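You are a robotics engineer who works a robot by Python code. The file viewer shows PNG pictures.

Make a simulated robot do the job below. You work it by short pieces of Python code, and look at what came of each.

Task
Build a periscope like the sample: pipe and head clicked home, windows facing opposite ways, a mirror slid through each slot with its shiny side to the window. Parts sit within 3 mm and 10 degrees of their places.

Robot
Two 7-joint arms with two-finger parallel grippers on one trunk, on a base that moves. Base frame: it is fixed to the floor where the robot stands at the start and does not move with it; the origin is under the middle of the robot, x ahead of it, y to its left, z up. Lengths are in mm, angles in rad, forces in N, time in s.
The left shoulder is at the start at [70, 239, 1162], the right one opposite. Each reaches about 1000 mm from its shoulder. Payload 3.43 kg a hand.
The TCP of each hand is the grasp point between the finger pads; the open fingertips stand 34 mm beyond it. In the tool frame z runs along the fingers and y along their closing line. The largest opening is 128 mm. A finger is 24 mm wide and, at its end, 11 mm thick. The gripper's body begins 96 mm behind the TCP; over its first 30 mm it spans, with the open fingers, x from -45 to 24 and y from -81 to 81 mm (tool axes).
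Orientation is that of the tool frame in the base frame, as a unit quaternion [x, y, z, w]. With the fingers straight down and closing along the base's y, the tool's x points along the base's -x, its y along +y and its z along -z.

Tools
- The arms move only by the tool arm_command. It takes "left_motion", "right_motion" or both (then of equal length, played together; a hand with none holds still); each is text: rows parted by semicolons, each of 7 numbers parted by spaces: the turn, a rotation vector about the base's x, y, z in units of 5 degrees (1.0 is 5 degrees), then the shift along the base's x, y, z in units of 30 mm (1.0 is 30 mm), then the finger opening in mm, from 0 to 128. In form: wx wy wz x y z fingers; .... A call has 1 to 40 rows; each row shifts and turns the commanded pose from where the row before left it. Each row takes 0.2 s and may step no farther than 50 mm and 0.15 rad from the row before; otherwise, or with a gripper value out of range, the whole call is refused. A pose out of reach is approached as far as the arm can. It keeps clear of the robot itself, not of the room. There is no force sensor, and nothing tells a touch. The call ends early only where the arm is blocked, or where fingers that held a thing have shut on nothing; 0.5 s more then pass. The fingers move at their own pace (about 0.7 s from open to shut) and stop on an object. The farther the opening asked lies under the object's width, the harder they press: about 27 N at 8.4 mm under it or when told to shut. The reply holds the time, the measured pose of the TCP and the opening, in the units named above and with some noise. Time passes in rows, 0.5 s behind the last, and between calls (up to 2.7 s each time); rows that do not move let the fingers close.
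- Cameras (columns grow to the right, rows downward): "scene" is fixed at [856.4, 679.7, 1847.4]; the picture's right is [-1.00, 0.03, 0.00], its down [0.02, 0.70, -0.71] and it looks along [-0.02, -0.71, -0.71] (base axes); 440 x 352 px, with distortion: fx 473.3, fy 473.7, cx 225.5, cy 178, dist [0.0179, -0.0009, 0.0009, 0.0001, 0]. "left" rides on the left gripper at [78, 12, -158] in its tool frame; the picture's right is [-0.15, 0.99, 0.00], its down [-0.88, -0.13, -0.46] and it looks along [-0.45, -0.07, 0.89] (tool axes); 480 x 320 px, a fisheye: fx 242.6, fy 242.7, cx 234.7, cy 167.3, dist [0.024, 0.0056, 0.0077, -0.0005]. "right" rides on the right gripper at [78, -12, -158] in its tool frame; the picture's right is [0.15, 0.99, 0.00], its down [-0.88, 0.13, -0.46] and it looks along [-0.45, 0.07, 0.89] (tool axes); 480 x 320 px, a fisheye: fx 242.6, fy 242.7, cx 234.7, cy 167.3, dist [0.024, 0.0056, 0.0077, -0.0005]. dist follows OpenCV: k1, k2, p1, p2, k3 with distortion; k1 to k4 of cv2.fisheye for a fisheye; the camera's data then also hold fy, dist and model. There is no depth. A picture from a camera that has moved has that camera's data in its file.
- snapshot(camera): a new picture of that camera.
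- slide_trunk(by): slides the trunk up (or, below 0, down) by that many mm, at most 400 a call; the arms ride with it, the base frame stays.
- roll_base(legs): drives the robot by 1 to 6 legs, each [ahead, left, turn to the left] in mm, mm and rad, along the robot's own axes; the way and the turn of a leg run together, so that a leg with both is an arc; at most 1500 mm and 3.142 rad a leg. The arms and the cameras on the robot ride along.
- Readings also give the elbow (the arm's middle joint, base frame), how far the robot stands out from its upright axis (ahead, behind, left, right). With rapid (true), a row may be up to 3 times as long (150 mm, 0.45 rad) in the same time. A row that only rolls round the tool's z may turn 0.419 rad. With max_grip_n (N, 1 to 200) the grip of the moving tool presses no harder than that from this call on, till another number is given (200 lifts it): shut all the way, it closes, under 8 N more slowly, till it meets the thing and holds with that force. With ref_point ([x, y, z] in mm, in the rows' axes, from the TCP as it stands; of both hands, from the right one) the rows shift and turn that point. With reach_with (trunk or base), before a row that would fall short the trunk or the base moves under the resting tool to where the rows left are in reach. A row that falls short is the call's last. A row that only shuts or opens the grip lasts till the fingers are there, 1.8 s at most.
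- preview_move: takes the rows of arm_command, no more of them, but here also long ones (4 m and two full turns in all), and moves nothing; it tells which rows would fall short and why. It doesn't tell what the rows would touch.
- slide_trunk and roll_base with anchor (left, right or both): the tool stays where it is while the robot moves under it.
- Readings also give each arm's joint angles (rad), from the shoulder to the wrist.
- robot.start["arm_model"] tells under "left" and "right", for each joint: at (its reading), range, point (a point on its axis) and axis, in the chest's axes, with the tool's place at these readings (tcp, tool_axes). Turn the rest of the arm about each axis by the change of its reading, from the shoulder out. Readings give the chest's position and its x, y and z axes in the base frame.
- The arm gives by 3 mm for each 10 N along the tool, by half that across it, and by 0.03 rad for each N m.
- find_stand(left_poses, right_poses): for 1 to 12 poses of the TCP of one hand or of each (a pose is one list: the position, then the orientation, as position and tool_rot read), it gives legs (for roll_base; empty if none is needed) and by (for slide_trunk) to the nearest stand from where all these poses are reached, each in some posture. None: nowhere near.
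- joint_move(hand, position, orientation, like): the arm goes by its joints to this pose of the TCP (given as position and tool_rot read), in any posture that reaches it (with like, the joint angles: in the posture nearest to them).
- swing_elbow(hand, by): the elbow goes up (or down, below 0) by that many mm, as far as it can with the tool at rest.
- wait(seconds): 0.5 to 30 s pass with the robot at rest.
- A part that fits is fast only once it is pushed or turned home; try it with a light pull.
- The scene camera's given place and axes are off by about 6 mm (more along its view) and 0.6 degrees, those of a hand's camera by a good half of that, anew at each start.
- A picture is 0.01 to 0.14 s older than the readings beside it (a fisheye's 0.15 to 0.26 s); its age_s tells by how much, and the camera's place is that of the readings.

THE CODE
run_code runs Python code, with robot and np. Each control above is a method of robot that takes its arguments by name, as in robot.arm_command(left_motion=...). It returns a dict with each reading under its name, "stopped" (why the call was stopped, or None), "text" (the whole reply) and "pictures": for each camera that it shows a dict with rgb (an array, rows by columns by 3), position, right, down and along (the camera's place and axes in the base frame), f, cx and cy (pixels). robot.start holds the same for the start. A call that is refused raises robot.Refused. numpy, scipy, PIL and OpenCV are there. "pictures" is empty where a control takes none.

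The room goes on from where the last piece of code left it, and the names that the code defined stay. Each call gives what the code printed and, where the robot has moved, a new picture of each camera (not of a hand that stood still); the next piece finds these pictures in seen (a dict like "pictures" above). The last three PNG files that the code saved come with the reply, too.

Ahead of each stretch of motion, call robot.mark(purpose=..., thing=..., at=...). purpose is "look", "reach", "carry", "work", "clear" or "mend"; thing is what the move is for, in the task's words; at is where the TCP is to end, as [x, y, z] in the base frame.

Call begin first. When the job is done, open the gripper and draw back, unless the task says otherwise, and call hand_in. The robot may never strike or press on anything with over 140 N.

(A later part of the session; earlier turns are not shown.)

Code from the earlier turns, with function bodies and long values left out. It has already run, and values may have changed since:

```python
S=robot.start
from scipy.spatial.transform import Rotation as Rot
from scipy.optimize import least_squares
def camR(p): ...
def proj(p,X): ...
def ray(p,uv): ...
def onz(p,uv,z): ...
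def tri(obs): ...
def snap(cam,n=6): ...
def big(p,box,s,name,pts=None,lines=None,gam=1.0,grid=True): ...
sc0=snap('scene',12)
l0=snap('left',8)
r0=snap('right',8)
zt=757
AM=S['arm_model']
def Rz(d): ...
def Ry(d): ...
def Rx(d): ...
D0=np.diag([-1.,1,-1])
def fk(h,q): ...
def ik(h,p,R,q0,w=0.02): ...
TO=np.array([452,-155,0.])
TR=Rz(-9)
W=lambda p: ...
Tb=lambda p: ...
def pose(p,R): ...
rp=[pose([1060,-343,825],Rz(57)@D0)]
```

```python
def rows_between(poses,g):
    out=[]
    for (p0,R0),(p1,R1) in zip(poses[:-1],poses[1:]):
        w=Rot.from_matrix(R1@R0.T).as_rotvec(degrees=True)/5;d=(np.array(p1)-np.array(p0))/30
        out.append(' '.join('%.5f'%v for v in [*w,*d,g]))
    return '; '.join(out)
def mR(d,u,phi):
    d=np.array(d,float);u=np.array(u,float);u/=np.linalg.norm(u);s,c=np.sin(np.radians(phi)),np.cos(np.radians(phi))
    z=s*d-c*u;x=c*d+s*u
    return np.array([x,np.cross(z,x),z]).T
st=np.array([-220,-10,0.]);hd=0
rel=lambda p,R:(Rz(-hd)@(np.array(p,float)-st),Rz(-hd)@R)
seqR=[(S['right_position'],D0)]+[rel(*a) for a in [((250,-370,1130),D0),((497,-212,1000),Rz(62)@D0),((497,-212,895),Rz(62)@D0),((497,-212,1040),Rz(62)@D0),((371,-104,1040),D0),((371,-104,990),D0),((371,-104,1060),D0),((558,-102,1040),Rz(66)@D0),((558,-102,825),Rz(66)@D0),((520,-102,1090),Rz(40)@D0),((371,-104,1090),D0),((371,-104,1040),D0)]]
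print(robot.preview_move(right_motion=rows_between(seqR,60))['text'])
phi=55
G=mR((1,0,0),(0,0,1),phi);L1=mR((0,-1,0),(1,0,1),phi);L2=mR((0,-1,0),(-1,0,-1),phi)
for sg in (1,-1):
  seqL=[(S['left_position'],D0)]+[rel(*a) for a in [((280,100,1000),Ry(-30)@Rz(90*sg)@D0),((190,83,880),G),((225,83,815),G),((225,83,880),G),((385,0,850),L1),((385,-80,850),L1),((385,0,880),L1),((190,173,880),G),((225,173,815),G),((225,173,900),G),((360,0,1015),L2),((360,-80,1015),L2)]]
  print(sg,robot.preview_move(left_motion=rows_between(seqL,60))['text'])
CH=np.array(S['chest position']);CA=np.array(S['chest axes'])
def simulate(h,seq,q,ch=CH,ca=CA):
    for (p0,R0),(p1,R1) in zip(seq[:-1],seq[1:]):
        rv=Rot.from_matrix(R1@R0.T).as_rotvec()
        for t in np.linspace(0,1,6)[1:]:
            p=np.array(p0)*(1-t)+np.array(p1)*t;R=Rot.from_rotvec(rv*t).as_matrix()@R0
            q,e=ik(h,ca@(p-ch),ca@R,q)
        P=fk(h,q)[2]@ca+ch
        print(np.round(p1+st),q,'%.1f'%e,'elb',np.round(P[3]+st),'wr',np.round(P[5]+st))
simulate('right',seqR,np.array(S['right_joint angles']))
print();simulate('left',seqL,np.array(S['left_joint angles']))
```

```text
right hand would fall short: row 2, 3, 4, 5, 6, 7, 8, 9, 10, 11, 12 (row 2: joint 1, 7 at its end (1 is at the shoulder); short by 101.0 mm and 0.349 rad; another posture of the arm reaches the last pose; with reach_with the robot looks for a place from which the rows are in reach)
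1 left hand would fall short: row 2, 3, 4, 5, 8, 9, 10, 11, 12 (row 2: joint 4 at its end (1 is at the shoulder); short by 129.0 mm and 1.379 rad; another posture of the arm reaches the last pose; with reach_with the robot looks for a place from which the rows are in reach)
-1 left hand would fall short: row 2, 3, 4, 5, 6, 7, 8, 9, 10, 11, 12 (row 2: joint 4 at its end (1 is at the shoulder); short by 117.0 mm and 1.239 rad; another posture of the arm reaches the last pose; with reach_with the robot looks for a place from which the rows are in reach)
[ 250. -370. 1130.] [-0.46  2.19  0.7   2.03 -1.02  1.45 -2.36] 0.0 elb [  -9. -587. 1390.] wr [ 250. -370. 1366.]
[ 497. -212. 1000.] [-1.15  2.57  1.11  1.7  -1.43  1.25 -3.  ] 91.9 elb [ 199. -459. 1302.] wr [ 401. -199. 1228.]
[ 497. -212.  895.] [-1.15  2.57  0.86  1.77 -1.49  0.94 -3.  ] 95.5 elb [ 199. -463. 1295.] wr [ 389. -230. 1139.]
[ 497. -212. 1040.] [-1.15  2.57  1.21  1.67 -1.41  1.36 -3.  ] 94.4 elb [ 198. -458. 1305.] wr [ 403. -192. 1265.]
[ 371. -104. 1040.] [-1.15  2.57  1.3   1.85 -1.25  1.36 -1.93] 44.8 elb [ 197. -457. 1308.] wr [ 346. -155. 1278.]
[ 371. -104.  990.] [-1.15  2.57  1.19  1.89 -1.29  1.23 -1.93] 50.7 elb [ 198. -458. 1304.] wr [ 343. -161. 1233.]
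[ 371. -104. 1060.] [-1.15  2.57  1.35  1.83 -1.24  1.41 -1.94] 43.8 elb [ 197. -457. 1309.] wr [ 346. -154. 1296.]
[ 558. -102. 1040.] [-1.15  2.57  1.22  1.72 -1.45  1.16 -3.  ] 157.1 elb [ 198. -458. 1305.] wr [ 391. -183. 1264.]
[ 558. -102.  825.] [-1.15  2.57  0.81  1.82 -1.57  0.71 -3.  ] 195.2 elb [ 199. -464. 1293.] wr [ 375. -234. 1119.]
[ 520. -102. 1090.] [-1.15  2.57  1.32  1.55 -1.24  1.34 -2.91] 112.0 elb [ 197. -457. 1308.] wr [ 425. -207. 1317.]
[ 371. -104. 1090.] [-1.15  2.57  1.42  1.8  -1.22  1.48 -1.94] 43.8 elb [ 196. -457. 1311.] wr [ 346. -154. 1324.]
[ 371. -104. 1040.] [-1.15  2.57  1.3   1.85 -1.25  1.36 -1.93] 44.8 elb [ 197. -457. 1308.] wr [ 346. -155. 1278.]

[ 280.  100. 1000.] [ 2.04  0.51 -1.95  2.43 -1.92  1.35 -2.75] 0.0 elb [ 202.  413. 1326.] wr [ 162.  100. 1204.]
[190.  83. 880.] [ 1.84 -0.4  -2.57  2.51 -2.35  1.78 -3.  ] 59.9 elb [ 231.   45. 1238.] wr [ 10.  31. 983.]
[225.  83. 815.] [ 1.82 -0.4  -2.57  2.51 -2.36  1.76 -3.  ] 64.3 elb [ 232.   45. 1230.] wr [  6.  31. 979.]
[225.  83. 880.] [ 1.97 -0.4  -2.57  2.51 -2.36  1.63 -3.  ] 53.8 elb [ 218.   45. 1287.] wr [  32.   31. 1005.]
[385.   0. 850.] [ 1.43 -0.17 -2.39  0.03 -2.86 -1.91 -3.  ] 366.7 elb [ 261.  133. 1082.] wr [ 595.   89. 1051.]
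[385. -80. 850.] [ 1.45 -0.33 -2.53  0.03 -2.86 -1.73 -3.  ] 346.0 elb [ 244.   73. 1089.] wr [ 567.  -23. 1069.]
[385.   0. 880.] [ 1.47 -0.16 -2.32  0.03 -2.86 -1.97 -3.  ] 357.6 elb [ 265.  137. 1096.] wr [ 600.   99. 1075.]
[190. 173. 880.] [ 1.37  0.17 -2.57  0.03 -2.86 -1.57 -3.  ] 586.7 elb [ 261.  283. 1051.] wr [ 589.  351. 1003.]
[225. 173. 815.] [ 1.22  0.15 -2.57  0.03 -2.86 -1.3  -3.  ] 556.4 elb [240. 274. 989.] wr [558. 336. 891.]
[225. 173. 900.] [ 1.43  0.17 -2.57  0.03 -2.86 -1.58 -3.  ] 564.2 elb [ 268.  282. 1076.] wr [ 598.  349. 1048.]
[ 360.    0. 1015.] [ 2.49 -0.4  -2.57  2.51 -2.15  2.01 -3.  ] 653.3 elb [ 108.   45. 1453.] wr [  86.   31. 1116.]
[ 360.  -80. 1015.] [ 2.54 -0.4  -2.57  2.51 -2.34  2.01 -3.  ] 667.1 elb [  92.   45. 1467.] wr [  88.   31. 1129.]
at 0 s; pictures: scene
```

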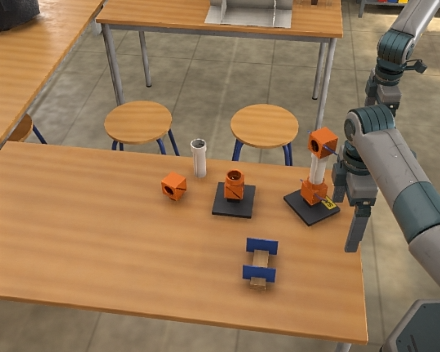

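```python
import time
def rodr(a,t):
    K=np.array([[0,-a[2],a[1]],[a[2],0,-a[0]],[-a[1],a[0],0]]);return np.eye(3)+np.sin(t)*K+(1-np.cos(t))*K@K
MM={h:dict(ax=[np.array(a)/np.linalg.norm(a) for a in AM[h]['axis']],pt=np.array(AM[h]['point']),at=np.array(AM[h]['at']),rg=np.array(AM[h]['range']),tcp=np.array(AM[h]['tcp']),R=Rot.from_matrix(np.array(AM[h]['tool_axes']).T).as_matrix()) for h in AM}
def fkj(h,q):
    m=MM[h];R=np.eye(3);t=np.zeros(3);P=[];A=[]
    for i in range(7):
        p=m['pt'][i];P.append(R@p+t);A.append(R@m['ax'][i]);Ri=rodr(m['ax'][i],q[i]-m['at'][i]);t=t+R@(p-Ri@p);R=R@Ri
    x=R@m['tcp']+t;P=np.array(P);A=np.array(A)
    return x,R@m['R'],P,np.r_[np.cross(A,x-P).T/300,A.T]
def fk(h,q): return fkj(h,q)[:3]
def ik(h,p,R,q,n=25,k=0.03):
    rg=MM[h]['rg'];mid=rg.mean(1);half=(rg[:,1]-rg[:,0])/2;q=np.array(q,float)
    for i in range(n):
        x,B,P,J=fkj(h,q);e=np.r_[(p-x)/300,Rot.from_matrix(R@B.T).as_rotvec()]
        Ji=J.T@np.linalg.inv(J@J.T+1e-3*np.eye(6));dq=Ji@e
        if i<n-5: dq+=(np.eye(7)-Ji@J)@(-k*10*((q-mid)/half)**7)
        dq*=min(1,.4/(np.abs(dq).max()+1e-9));q=np.clip(q+dq,rg[:,0],rg[:,1])
    return q,np.linalg.norm(e)*300
def marg(h,q): rg=MM[h]['rg'];return np.minimum(q-rg[:,0],rg[:,1]-q).min()
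def sols(h,p,R,N=25):
    rg=MM[h]['rg'];rs=np.random.RandomState(0);o=[]
    for i in range(N):
        q0=rs.uniform(rg[:,0],rg[:,1]);q0[:2]=(1.4,.4)
        q,e=ik(h,CA@(p-CH),CA@R,q0,n=40,k=0.003)
        if e<1 and all(np.abs(q-u).max()>.6 for u in o): o.append(q)
    return o
t=time.time()
for nm,h,a in [('pipe','right',((497,-212,895),Rz(62)@D0)),('ins','right',((371,-104,1040),D0)),('G','left',((225,83,815),G)),('L1','left',((385,-80,850),L1)),('L2','left',((360,-80,1015),L2))]:
    print(nm)
    for q in sorted(sols(h,*rel(*a)),key=lambda q:(q[5]>0,q[2])): print('  ',q,'elb',np.round(fk(h,q)[2][3]@CA+CH+st))
print(time.time()-t)
```

```text
pipe
   [ 1.57  0.51 -1.65  1.31  1.59 -1.49 -0.28] elb [ 240. -430. 1159.]
   [ 1.63  0.5  -1.78  1.31 -1.47  1.41  2.86] elb [ 241. -427. 1181.]
ins
   [ 1.58  0.44 -1.27  1.72  1.63 -1.87  1.29] elb [ 251. -404. 1176.]
   [ 2.24  0.32 -2.25  1.72 -0.95  1.13 -2.1 ] elb [ 189. -359. 1403.]
   [ 1.5   0.41 -1.15  1.72 -1.58  1.97 -1.85] elb [ 255. -394. 1147.]
G
   [ 0.04  0.24 -0.84  2.5  -0.52 -1.66 -2.46] elb [-112.  307.  742.]
   [-0.37 -0.4  -0.32  2.5  -0.44 -1.2   2.99] elb [-263.   51.  788.]
   [ 0.65  0.49 -1.5   2.5   2.83  1.98  1.38] elb [ 89. 401. 850.]
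   [-0.03  0.17 -0.76  2.5   2.61  1.6   0.58] elb [-140.  281.  736.]
L1
   [ 1.65  0.13 -2.52  1.16 -2.68 -1.08  1.76] elb [ 278.  264. 1170.]
   [ 1.05  0.3  -1.17  1.16  2.16 -1.29  2.58] elb [218. 326. 964.]
   [ 0.73 -0.13 -0.12  1.16  1.22 -1.96  2.66] elb [157. 169. 867.]
   [ 1.59  0.2  -2.33  1.16  0.24  1.04 -1.25] elb [ 275.  291. 1146.]
   [ 1.25  0.34 -1.59  1.16 -0.59  1.12 -0.75] elb [ 243.  339. 1030.]
   [ 0.83  0.13 -0.62  1.16 -1.45  1.62 -0.44] elb [182. 263. 892.]
L2
   [ 1.64  0.32 -2.42  1.93 -1.31 -1.33 -2.67] elb [ 264.  345. 1166.]
   [ 0.61  0.46 -0.98  1.93 -2.51 -0.14 -2.1 ] elb [ 91. 395. 848.]
   [ 0.51  0.39 -0.82  1.93  2.58 -0.13 -0.97] elb [ 66. 369. 819.]
   [ 0.2  -0.26 -0.08  1.93  1.45 -0.99 -0.26] elb [-36. 118. 763.]
   [ 1.55  0.41 -2.28  1.93  1.77  1.18  0.43] elb [ 252.  376. 1131.]
   [ 0.72  0.52 -1.13  1.93  1.14  0.25  0.59] elb [115. 414. 880.]
   [ 0.53  0.41 -0.85  1.93 -0.33  0.12  1.96] elb [ 72. 375. 825.]
1.2302417755126953
at 0 s; pictures: none, as the robot has not moved
```

```python
def simulate(h,seq,q,st,hd,dz,verbose=False,ns=6):
    ch=CH+[0,0,dz];worst=9;we=0;clear=1e9;log=[]
    for (p0,R0),(p1,R1) in zip(seq[:-1],seq[1:]):
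        rv=Rot.from_matrix(R1@R0.T).as_rotvec()
        for t in np.linspace(0,1,ns+1)[1:]:
            p=np.array(p0)*(1-t)+np.array(p1)*t;R=Rot.from_rotvec(rv*t).as_matrix()@R0
            q,e=ik(h,CA@(Rz(-hd)@(p-st)-ch),CA@Rz(-hd)@R,q,n=12)
            worst=min(worst,marg(h,q));we=max(we,e)
            x,_,P=fk(h,q);P=(np.r_[P,[x]]@CA+ch)@Rz(hd).T+st
            pts=np.concatenate([np.linspace(P[a],P[b],10) for a,b in((1,3),(3,5),(5,7))])
            dd=np.hypot(np.hypot(pts[:,0]-139,pts[:,1]+125),np.maximum(pts[:,2]-1030,0));clear=min(clear,dd.min())
        if verbose: print(np.round(p1),q,'%.1f'%e,'elb',np.round(P[3]),'wr',np.round(P[5]))
    return round(worst,2),round(we,1),round(clear)
def seqLeft(phi):
    G=mR((1,0,0),(0,0,1),phi);L1=mR((0,-1,0),(1,0,1),phi);L2=mR((0,-1,0),(-1,0,-1),phi)
    return [((370,60,1180),D0),((300,100,1050),Ry(-phi/2)@Rz(90)@D0),((200,83,880),G),((220,83,820),G),((220,83,880),G),((385,35,850),L1),((385,-45,850),L1),((385,0,880),L1),((200,173,880),G),((220,173,820),G),((220,173,900),G),((360,35,1015),L2),((360,-45,1015),L2)]
for hd in (0,15):
  for dz in (50,150,250):
    for phi in (35,45,55):
        print(hd,dz,phi,simulate('left',seqLeft(phi),np.array(S['left_joint angles']),np.array([-230,0,0.]),hd,dz))
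simulate('left',seqLeft(45),np.array(S['left_joint angles']),np.array([-230,0,0.]),10,150,True)
```

```text
0 50 35 (np.float64(0.0), np.float64(353.1), 53)
0 50 45 (np.float64(0.0), np.float64(372.4), 64)
0 50 55 (np.float64(0.0), np.float64(397.5), 73)
0 150 35 (np.float64(0.0), np.float64(382.1), 21)
0 150 45 (np.float64(0.0), np.float64(405.4), 33)
0 150 55 (np.float64(0.0), np.float64(158.4), 194)
0 250 35 (np.float64(0.0), np.float64(1002.1), 7)
0 250 45 (np.float64(0.0), np.float64(992.4), 22)
0 250 55 (np.float64(0.0), np.float64(1378.1), 87)
15 50 35 (np.float64(0.0), np.float64(335.8), 132)
15 50 45 (np.float64(0.0), np.float64(371.3), 138)
15 50 55 (np.float64(0.0), np.float64(416.4), 144)
15 150 35 (np.float64(0.0), np.float64(1012.3), 69)
15 150 45 (np.float64(0.0), np.float64(1010.3), 41)
15 150 55 (np.float64(0.0), np.float64(238.5), 198)
15 250 35 (np.float64(0.0), np.float64(985.1), 89)
15 250 45 (np.float64(0.0), np.float64(465.0), 67)
15 250 55 (np.float64(0.0), np.float64(162.4), 178)
[ 300  100 1050] [ 1.66  0.34 -1.8   2.12 -2.01  1.38  0.11] 0.0 elb [ 186.  429. 1341.] wr [ 210.  100. 1268.]
[200  83 880] [ 1.31  0.13 -2.29  2.27 -2.86  1.72  2.26] 18.6 elb [ 194.  348. 1182.] wr [  33.   83. 1047.]
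[220  83 820] [ 1.3   0.07 -2.42  2.1  -2.86  1.57  2.36] 33.6 elb [ 197.  325. 1175.] wr [ 53.  83. 988.]
[220  83 880] [ 1.35  0.13 -2.29  2.23 -2.86  1.65  2.26] 9.3 elb [ 199.  349. 1197.] wr [  53.   83. 1047.]
[385  35 850] [ 1.1  -0.02 -1.55  0.43 -0.81  1.59 -1.11] 20.7 elb [ 181.  272. 1121.] wr [481. 204. 981.]
[385 -45 850] [ 1.09 -0.12 -1.53  0.43 -0.83  1.52 -1.04] 29.3 elb [ 181.  228. 1119.] wr [473. 128. 983.]
[385   0 880] [ 1.14 -0.24 -1.53  0.05 -0.84  1.73 -1.21] 11.0 elb [ 186.  179. 1143.] wr [ 494.  168. 1003.]
[200 173 880] [ 0.69 -0.4  -1.6   0.03 -0.91  2.01 -3.  ] 927.1 elb [  71.   95. 1018.] wr [292.  19. 773.]
[220 173 820] [ 0.89 -0.4  -1.46  0.03 -0.79  2.01 -3.  ] 901.8 elb [ 125.  104. 1074.] wr [387.  36. 871.]
[220 173 900] [ 0.69 -0.4  -1.59  0.03 -0.94  2.01 -3.  ] 934.6 elb [  70.   94. 1018.] wr [290.  19. 772.]
[ 360   35 1015] [ 0.58 -0.4  -2.57  0.03 -2.86  1.93 -3.  ] 762.8 elb [ 15.  99. 973.] wr [219.  11. 718.]
[ 360  -45 1015] [ 0.62 -0.4  -2.57  0.03 -2.86  1.92 -3.  ] 777.0 elb [ 29. 101. 981.] wr [244.  16. 735.]
at 0 s; pictures: none, as the robot has not moved
```

```python
def prev(h,seq,st,hd,dz,start=None):
    s=[start or (S[h+'_position'],D0)]+[(Rz(-hd)@(np.array(p,float)-st)-[0,0,dz],Rz(-hd)@R) for p,R in seq]
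    return robot.preview_move(**{h+'_motion':rows_between(s,40)})['text']
def seqLeft(phi):
    G=mR((1,0,0),(0,0,1),phi);L1=mR((0,-1,0),(1,0,1),phi);L2=mR((0,-1,0),(-1,0,-1),phi)
    return [((330,100,1020),Ry(-phi/2)@Rz(90)@D0),((210,83,860),G),((220,83,825),G),((230,83,870),G),((385,25,850),L1),((385,-48,850),L1),((385,0,880),L1),((210,173,870),G),((220,173,825),G),((230,173,870),G),((355,25,1010),L2),((355,-48,1010),L2)]
t=time.time()
for st,hd in (((-230,0,0),0),((-240,40,0),5),((-230,20,0),12)):
  for dz in (-50,30,110):
    for phi in (25,35,45):
        print(st,hd,dz,phi,prev('left',seqLeft(phi),np.array(st,float),hd,dz)[10:170])
print(time.time()-t)
```

```text
(-230, 0, 0) 0 -50 25 would fall short: row 8, 9, 10, 11, 12 (row 8: joint 4 at its end (1 is at the shoulder); short by 28.0 mm and 0.175 rad; another posture of the arm reaches the
(-230, 0, 0) 0 -50 35 would fall short: row 2, 3, 4, 8, 9, 10, 11, 12 (row 2: joint 4 at its end (1 is at the shoulder); short by 50.0 mm and 0.401 rad; another posture of the arm re
(-230, 0, 0) 0 -50 45 would fall short: row 2, 3, 4, 5, 8, 9, 10, 11, 12 (row 2: joint 4 at its end (1 is at the shoulder); short by 85.0 mm and 0.681 rad; another posture of the arm
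(-230, 0, 0) 0 30 25 would fall short: row 8, 11, 12 (row 8: joint 4 at its end (1 is at the shoulder); short by 15.0 mm and 0.105 rad; another posture of the arm reaches the last p
(-230, 0, 0) 0 30 35 would fall short: row 8, 9, 10, 11, 12 (row 8: joint 4 at its end (1 is at the shoulder); short by 39.0 mm and 0.262 rad; another posture of the arm reaches the
(-230, 0, 0) 0 30 45 would fall short: row 2, 5, 8, 9, 10, 11, 12 (row 2: joint 4 at its end (1 is at the shoulder); short by 68.0 mm and 0.541 rad; another posture of the arm reach
(-230, 0, 0) 0 110 25 would fall short: row 11, 12 (row 11: joint 3, 6 at its end (1 is at the shoulder); short by 156.0 mm and 1.71 rad; another posture of the arm reaches the last 
(-230, 0, 0) 0 110 35 would fall short: row 9, 11, 12 (row 9: joint 5 at its end (1 is at the shoulder); short by 25.0 mm and 0.0 rad; another posture of the arm reaches the last pos
(-230, 0, 0) 0 110 45 would fall short: row 5, 8, 9, 10, 11, 12 (row 5: joint 3, 5 at its end (1 is at the shoulder); short by 152.0 mm and 1.571 rad; another posture of the arm reac
(-240, 40, 0) 5 -50 25 would fall short: row 11, 12 (row 11: the arm would meet the robot's body; short by 116.0 mm and 1.274 rad; another posture of the arm reaches the last pose; wi
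(-240, 40, 0) 5 -50 35 would fall short: row 8, 10, 11, 12 (row 8: joint 4 at its end (1 is at the shoulder); short by 22.0 mm and 0.14 rad; another posture of the arm reaches the las
(-240, 40, 0) 5 -50 45 would fall short: row 8, 9, 10, 11, 12 (row 8: joint 4 at its end (1 is at the shoulder); short by 47.0 mm and 0.314 rad; another posture of the arm reaches the
(-240, 40, 0) 5 30 25 would fall short: row 6, 7, 11, 12 (row 6: the arm is stretched; short by 60.0 mm and 0.0 rad; another posture of the arm reaches the last pose; with reach_with
(-240, 40, 0) 5 30 35 would fall short: row 11, 12 (row 11: joint 3, 6 at its end (1 is at the shoulder); short by 148.0 mm and 1.641 rad; another posture of the arm reaches the last
(-240, 40, 0) 5 30 45 would fall short: row 8, 11, 12 (row 8: joint 4 at its end (1 is at the shoulder); short by 21.0 mm and 0.14 rad; another posture of the arm reaches the last po
(-240, 40, 0) 5 110 25 would fall short: row 5, 6, 7, 11, 12 (row 5: the arm is stretched; short by 8.0 mm and 0.087 rad; another posture of the arm reaches the last pose; with reach_
(-240, 40, 0) 5 110 35 would fall short: row 6, 7, 11, 12 (row 6: the arm is stretched; short by 70.0 mm and 0.017 rad; another posture of the arm reaches the last pose; with reach_wi
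(-240, 40, 0) 5 110 45 would fall short: row 5, 6, 8, 9, 10, 11, 12 (row 5: joint 3, 5 at its end (1 is at the shoulder); short by 6.0 mm and 0.052 rad; another posture of the arm rea
(-230, 20, 0) 12 -50 25 would fall short: row 6, 7, 11, 12 (row 6: joint 2, 4, 6 at its end (1 is at the shoulder); short by 61.0 mm and 0.0 rad; another posture of the arm reaches the
(-230, 20, 0) 12 -50 35 would fall short: row 8, 11, 12 (row 8: joint 4 at its end (1 is at the shoulder); short by 8.0 mm and 0.052 rad; another posture of the arm reaches the last po
(-230, 20, 0) 12 -50 45 would fall short: row 8, 9, 10, 11, 12 (row 8: joint 4 at its end (1 is at the shoulder); short by 34.0 mm and 0.227 rad; another posture of the arm reaches the
(-230, 20, 0) 12 30 25 would fall short: row 5, 6, 7, 11, 12 (row 5: the arm is stretched; short by 6.0 mm and 0.052 rad; another posture of the arm reaches the last pose; with reach_
(-230, 20, 0) 12 30 35 would fall short: row 6, 11, 12 (row 6: the arm is stretched; short by 49.0 mm and 0.0 rad; another posture of the arm reaches the last pose; with reach_with th
(-230, 20, 0) 12 30 45 would fall short: row 11, 12 (row 11: joint 3, 5, 6 at its end (1 is at the shoulder); short by 172.0 mm and 1.868 rad; another posture of the arm reaches the l
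(-230, 20, 0) 12 110 25 would fall short: row 5, 6, 7, 11, 12 (row 5: the arm is stretched; short by 14.0 mm and 0.14 rad; another posture of the arm reaches the last pose; with reach_
(-230, 20, 0) 12 110 35 would fall short: row 5, 6, 7, 11, 12 (row 5: the arm is stretched; short by 9.0 mm and 0.07 rad; another posture of the arm reaches the last pose; with reach_w
(-230, 20, 0) 12 110 45 would fall short: row 5, 6, 7, 8, 9, 10, 11, 12 (row 5: joint 3, 5 at its end (1 is at the shoulder); short by 19.0 mm and 0.192 rad; another posture of the arm
48.80352067947388
at 0 s; pictures: scene
```

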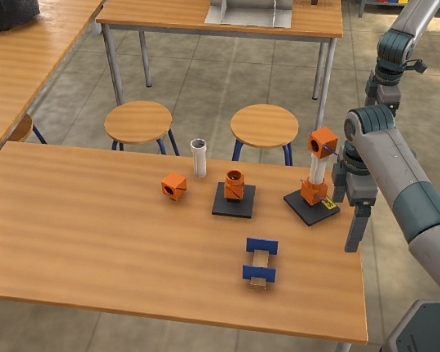

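```python
def seqA(phi):
    G=mR((1,0,0),(0,0,1),phi);L1=mR((0,-1,0),(1,0,1),phi)
    return [((330,100,1020),Ry(-phi/2)@Rz(90)@D0),((210,83,860),G),((220,83,825),G),((230,83,870),G),((385,25,850),L1),((385,-48,850),L1),((385,0,880),L1)]
def seqB(phi):
    G=mR((-1,0,0),(0,0,1),phi);L1=mR((0,-1,0),(1,0,1),phi)
    return [((345,173,870),G),((335,173,825),G),((335,173,870),G),((385,25,1040),L1),((385,-48,1040),L1),((390,-10,1050),L1)]
t=time.time()
for st,hd in (((-230,0,0),0),((-270,330,0),-40),((-180,480,0),-55)):
  for dz in (30,130):
    for phi in (30,42):
        print(st,hd,dz,phi,prev('left',seqA(phi)+seqB(phi),np.array(st,float),hd,dz)[10:170])
print(time.time()-t)
```

```text
(-230, 0, 0) 0 30 30 is in reach
(-230, 0, 0) 0 30 42 would fall short: row 2 (row 2: joint 4 at its end (1 is at the shoulder); short by 56.0 mm and 0.436 rad; another posture of the arm reaches the last pose; wit
(-230, 0, 0) 0 130 30 is in reach
(-230, 0, 0) 0 130 42 would fall short: row 5, 6, 7, 8, 9, 10, 11 (row 5: joint 3, 5 at its end (1 is at the shoulder); short by 147.0 mm and 1.536 rad; another posture of the arm re
(-270, 330, 0) -40 30 30 is in reach
(-270, 330, 0) -40 30 42 is in reach
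(-270, 330, 0) -40 130 30 would fall short: row 6 (row 6: the arm is stretched; short by 5.0 mm and 0.0 rad; another posture of the arm reaches the last pose; with reach_with the robot l
(-270, 330, 0) -40 130 42 would fall short: row 8, 9, 10, 11 (row 8: joint 3, 5 at its end (1 is at the shoulder); short by 120.0 mm and 1.152 rad; another posture of the arm reaches the
(-180, 480, 0) -55 30 30 is in reach
(-180, 480, 0) -55 30 42 would fall short: row 8, 9, 10, 11 (row 8: joint 3, 5 at its end (1 is at the shoulder); short by 117.0 mm and 1.117 rad; another posture of the arm reaches the
(-180, 480, 0) -55 130 30 is in reach
(-180, 480, 0) -55 130 42 would fall short: row 8, 9, 10, 11 (row 8: joint 3, 5 at its end (1 is at the shoulder); short by 98.0 mm and 0.942 rad; another posture of the arm reaches the 
11.59215521812439
at 0 s; pictures: scene
```

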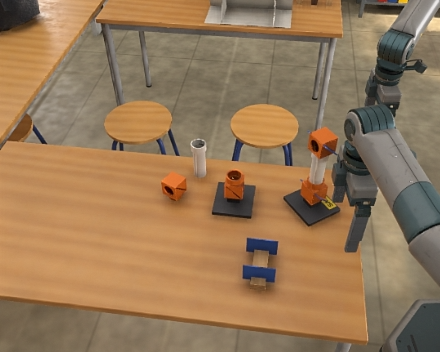

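```python
tgt=W((-230,0,0));turn=np.radians(-9)
leg=Rz(4.5)@(tgt-[-0.7,0,0]);print(tgt,leg)
robot.mark(purpose='reach',thing='pipe',at=list(map(float,W((189,-366,1022)))))
r=robot.roll_base(legs=[[float(leg[0]),float(leg[1]),float(turn)]])
print(r['text'])
```

```text
[ 224.83 -119.02    0.  ] [ 234.17 -100.96    0.  ]
time_s: 2.7
left_position: [815.0, -192.6, 1084.2]
left_tool_rot: [0.077, 0.997, 0.001, -0.001]
left_finger_gap: 128.0
left_joint angles: [1.805, 0.298, -1.47, 1.604, -1.342, 1.731, -1.806]
left_elbow: [753.0, 139.1, 1264.5]
right_position: [587.7, -544.5, 1024.0]
right_tool_rot: [0.078, 0.997, 0.002, -0.001]
right_finger_gap: 127.8
right_joint angles: [-0.394, 2.15, 0.403, 2.306, -1.194, 1.182, -2.251]
right_elbow: [330.4, -736.5, 1377.3]
trunk travel left (down, up): [-642.0, 298.0]
robot x, y, heading: [230.1, -120.2, -0.154]
stands out: [636.0, 299.0, 402.0, 680.0]
chest position: [232.8, -122.5, 1160.9]
chest axes: [[0.9879, -0.1548, -0.0033], [0.1548, 0.9879, 0.0011], [0.0031, -0.0016, 1.0]]
at 3 s; pictures: scene, right, left
```

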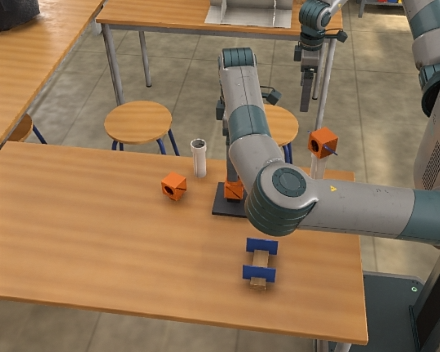

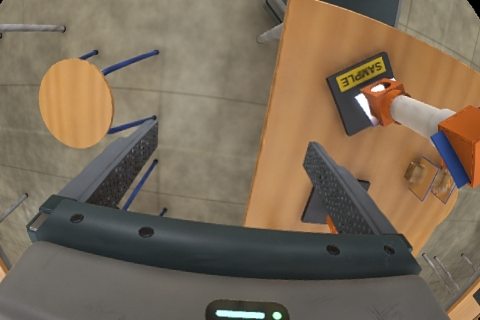

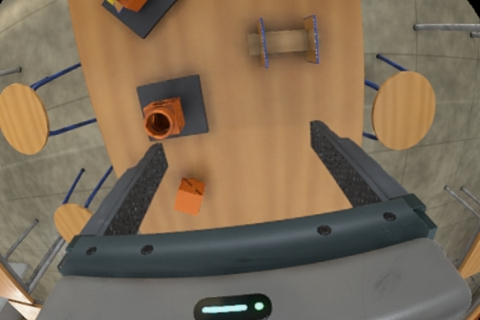

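```python
r_1=r
sc1=snap('scene',8); l1=snap('left',10); r1=snap('right',10)
big(l1,(130,68,220,150),12,'a.png',gam=.7)
big(l1,(165,168,215,220),16,'b.png')
big(r1,(320,40,480,215),6,'c.png')
```

```text
at 3 s; pictures: a.png, b.png, c.png
```

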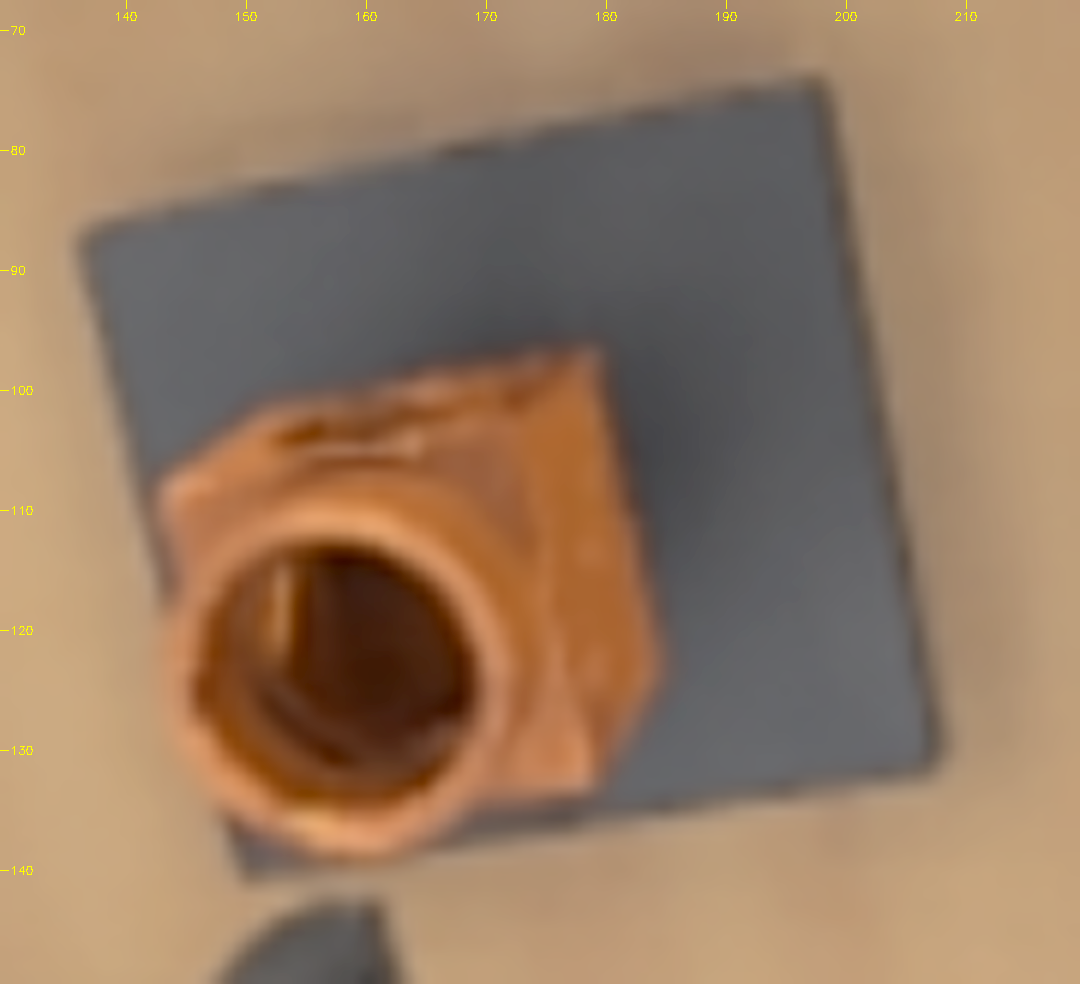

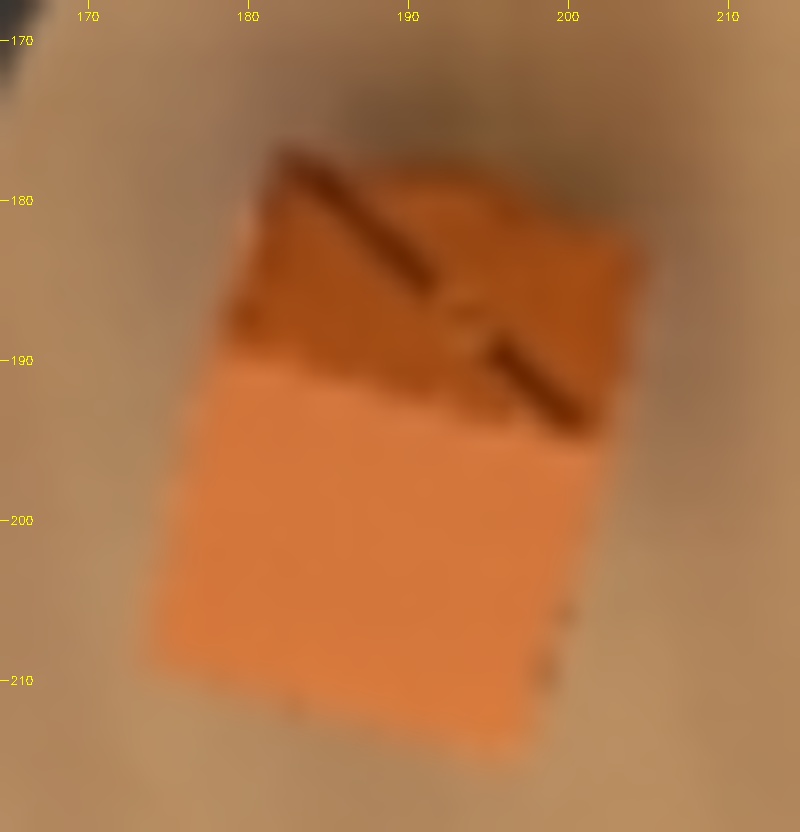

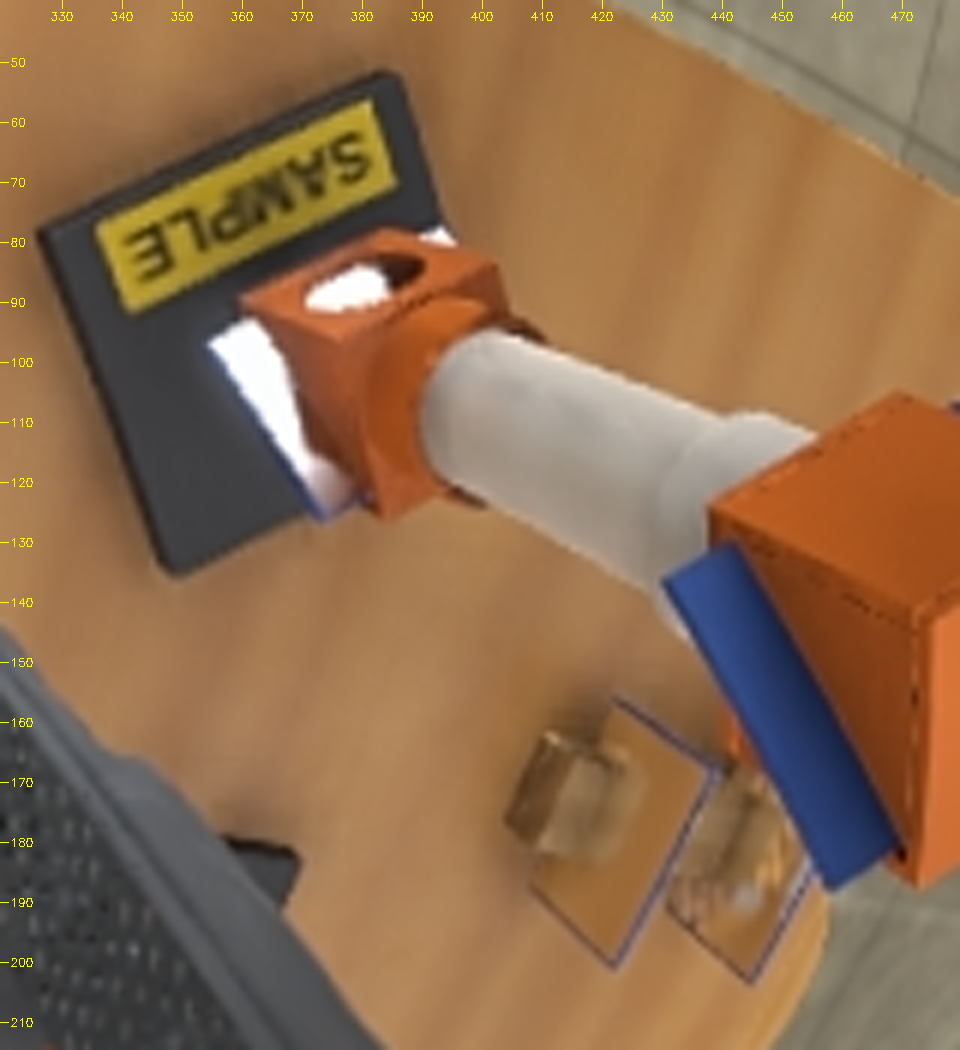

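```python
ps=[robot.snapshot(camera='left') for i in range(5)]
print(ps[0].keys())
for p in ps: print(p['pictures']['left']['position'],p['pictures']['left']['along']*1000,p['pictures']['left']['right']*1000)
big(l1,(240,5,330,75),12,'a.png')
big(l1,(95,0,185,45),12,'b.png')
big(l1,(95,110,400,260),4,'c.png')
```

```text
dict_keys(['stopped', 'text', 'taken', 'pictures'])
[ 740.9 -169.6 1245.6] [ 434.6 -135.2 -890.4] [298.2 954.5   0.6]
[ 740.9 -169.6 1245.6] [ 434.6 -135.2 -890.4] [298.2 954.5   0.6]
[ 740.9 -169.6 1245.6] [ 434.6 -135.2 -890.4] [298.2 954.5   0.6]
[ 740.9 -169.6 1245.6] [ 434.6 -135.2 -890.4] [298.2 954.5   0.6]
[ 740.9 -169.6 1245.6] [ 434.6 -135.2 -890.4] [298.2 954.5   0.6]
at 3 s; pictures: a.png, b.png, c.png
```

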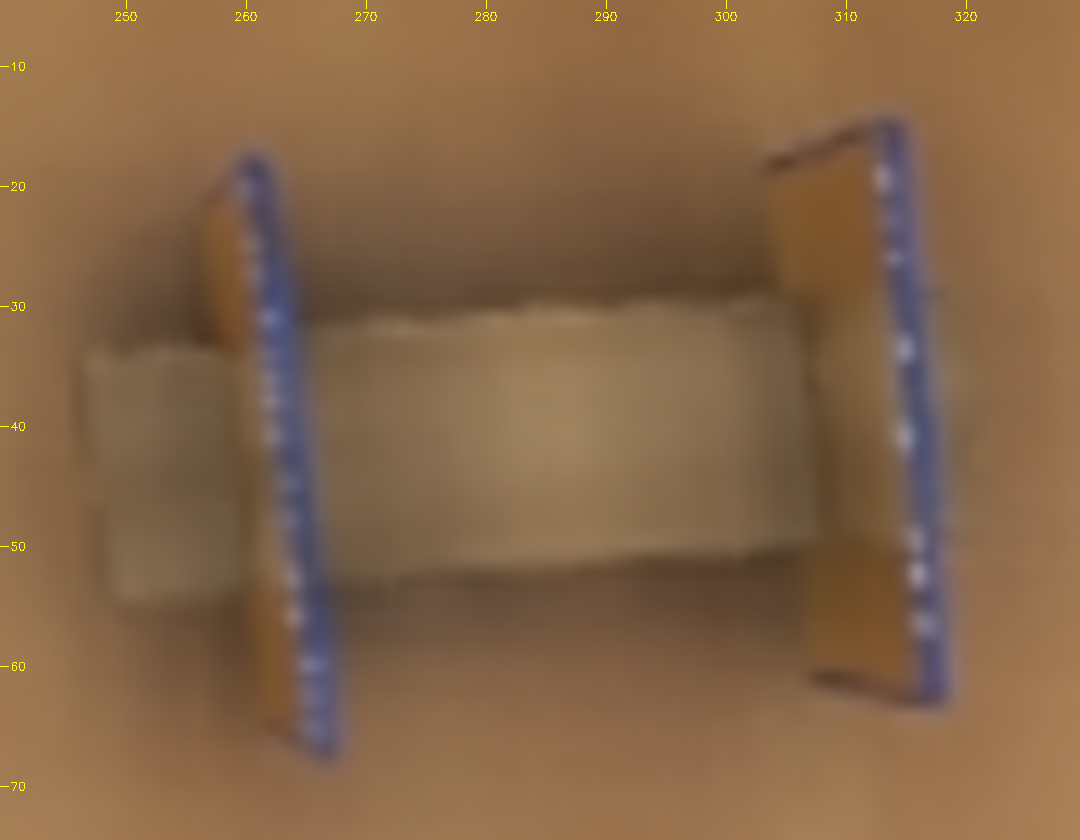

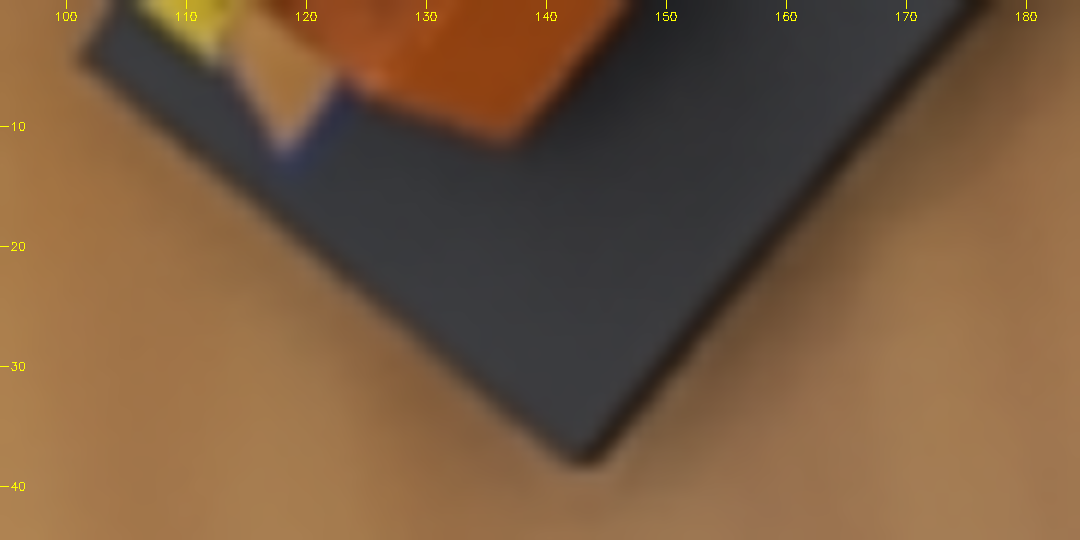

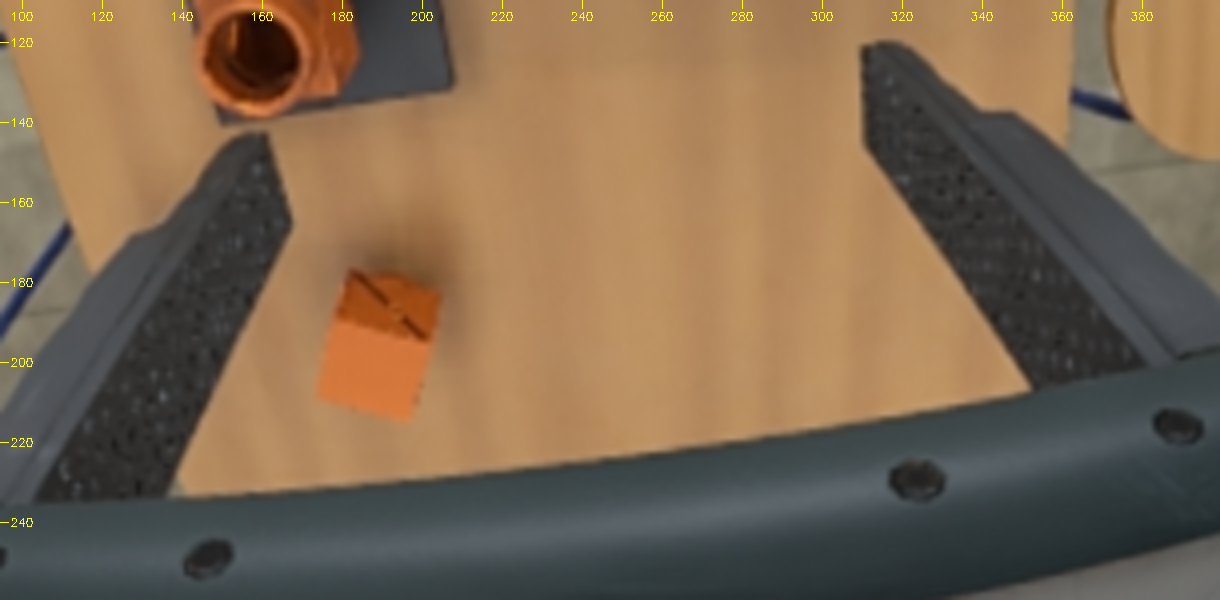

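```python
V=dict(sc0=sc0,l0=l0,r0=r0,l1=l1,r1=r1,sc1=sc1)
RD=dict(l0=S,r0=S,l1=r_1,r1=r_1)
def camof(v): return {'s':'scene','l':'left','r':'right'}[v[0]]
# nominal mounts
def mount(h):
    s=1 if h=='left' else -1
    pos=np.array([78,12*s,-158.]);al=-pos/np.linalg.norm(pos);al=np.array([-.4495,-.067*s,.8908]);al/=np.linalg.norm(al)
    ri=np.array([al[1],-al[0],0]);ri/=np.linalg.norm(ri);return pos,np.array([ri,np.cross(al,ri),al])
for v in RD:
    h=camof(v);R=Rot.from_quat(RD[v][h+'_tool_rot']).as_matrix()
    print(v,R.T@(V[v]['position']-RD[v][h+'_position']),(camR(V[v])@R).ravel()*1000)
for h in('left','right'):
    pos,M=mount(h);p=dict(l0,position=pos,right=M[0],down=M[1],along=M[2])
    F=[[x,y,34] for y in(-64,64) for x in (12,-12)]
    print(h,proj(p,F))
    L=[proj(p,np.r_[np.linspace([12,y,-60],[12,y,34],20),np.linspace([-12,y,34],[-12,y,-60],20)]) for y in(-64,64)]
    big(l1 if h=='left' else r0,(110,110,360,220),5,h+'.png',lines=L,gam=.7)
```

```text
l0 [  76.6   10.9 -159.3] [-145.8  989.3    0.5 -881.  -129.7 -454.9 -450.   -66.8  890.5]
r0 [  79.02  -11.38 -157.67] [ 147.6   989.1    -0.13 -880.49  131.31 -455.4  -450.38   67.32  890.24]
l1 [  77.1    11.65 -161.21] [-148.1   988.97    0.9  -879.54 -131.22 -457.33 -452.12  -68.5   889.31]
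r1 [  78.77  -11.94 -157.27] [ 147.82  989.05    0.73 -880.12  131.97 -456.13 -451.22   66.69  889.92]
left [[160.02 145.46]
 [167.03 169.51]
 [307.14 124.72]
 [307.92 150.56]]
right [[162.26 124.72]
 [161.48 150.56]
 [309.38 145.46]
 [302.37 169.51]]
at 3 s; pictures: left.png, right.png
```

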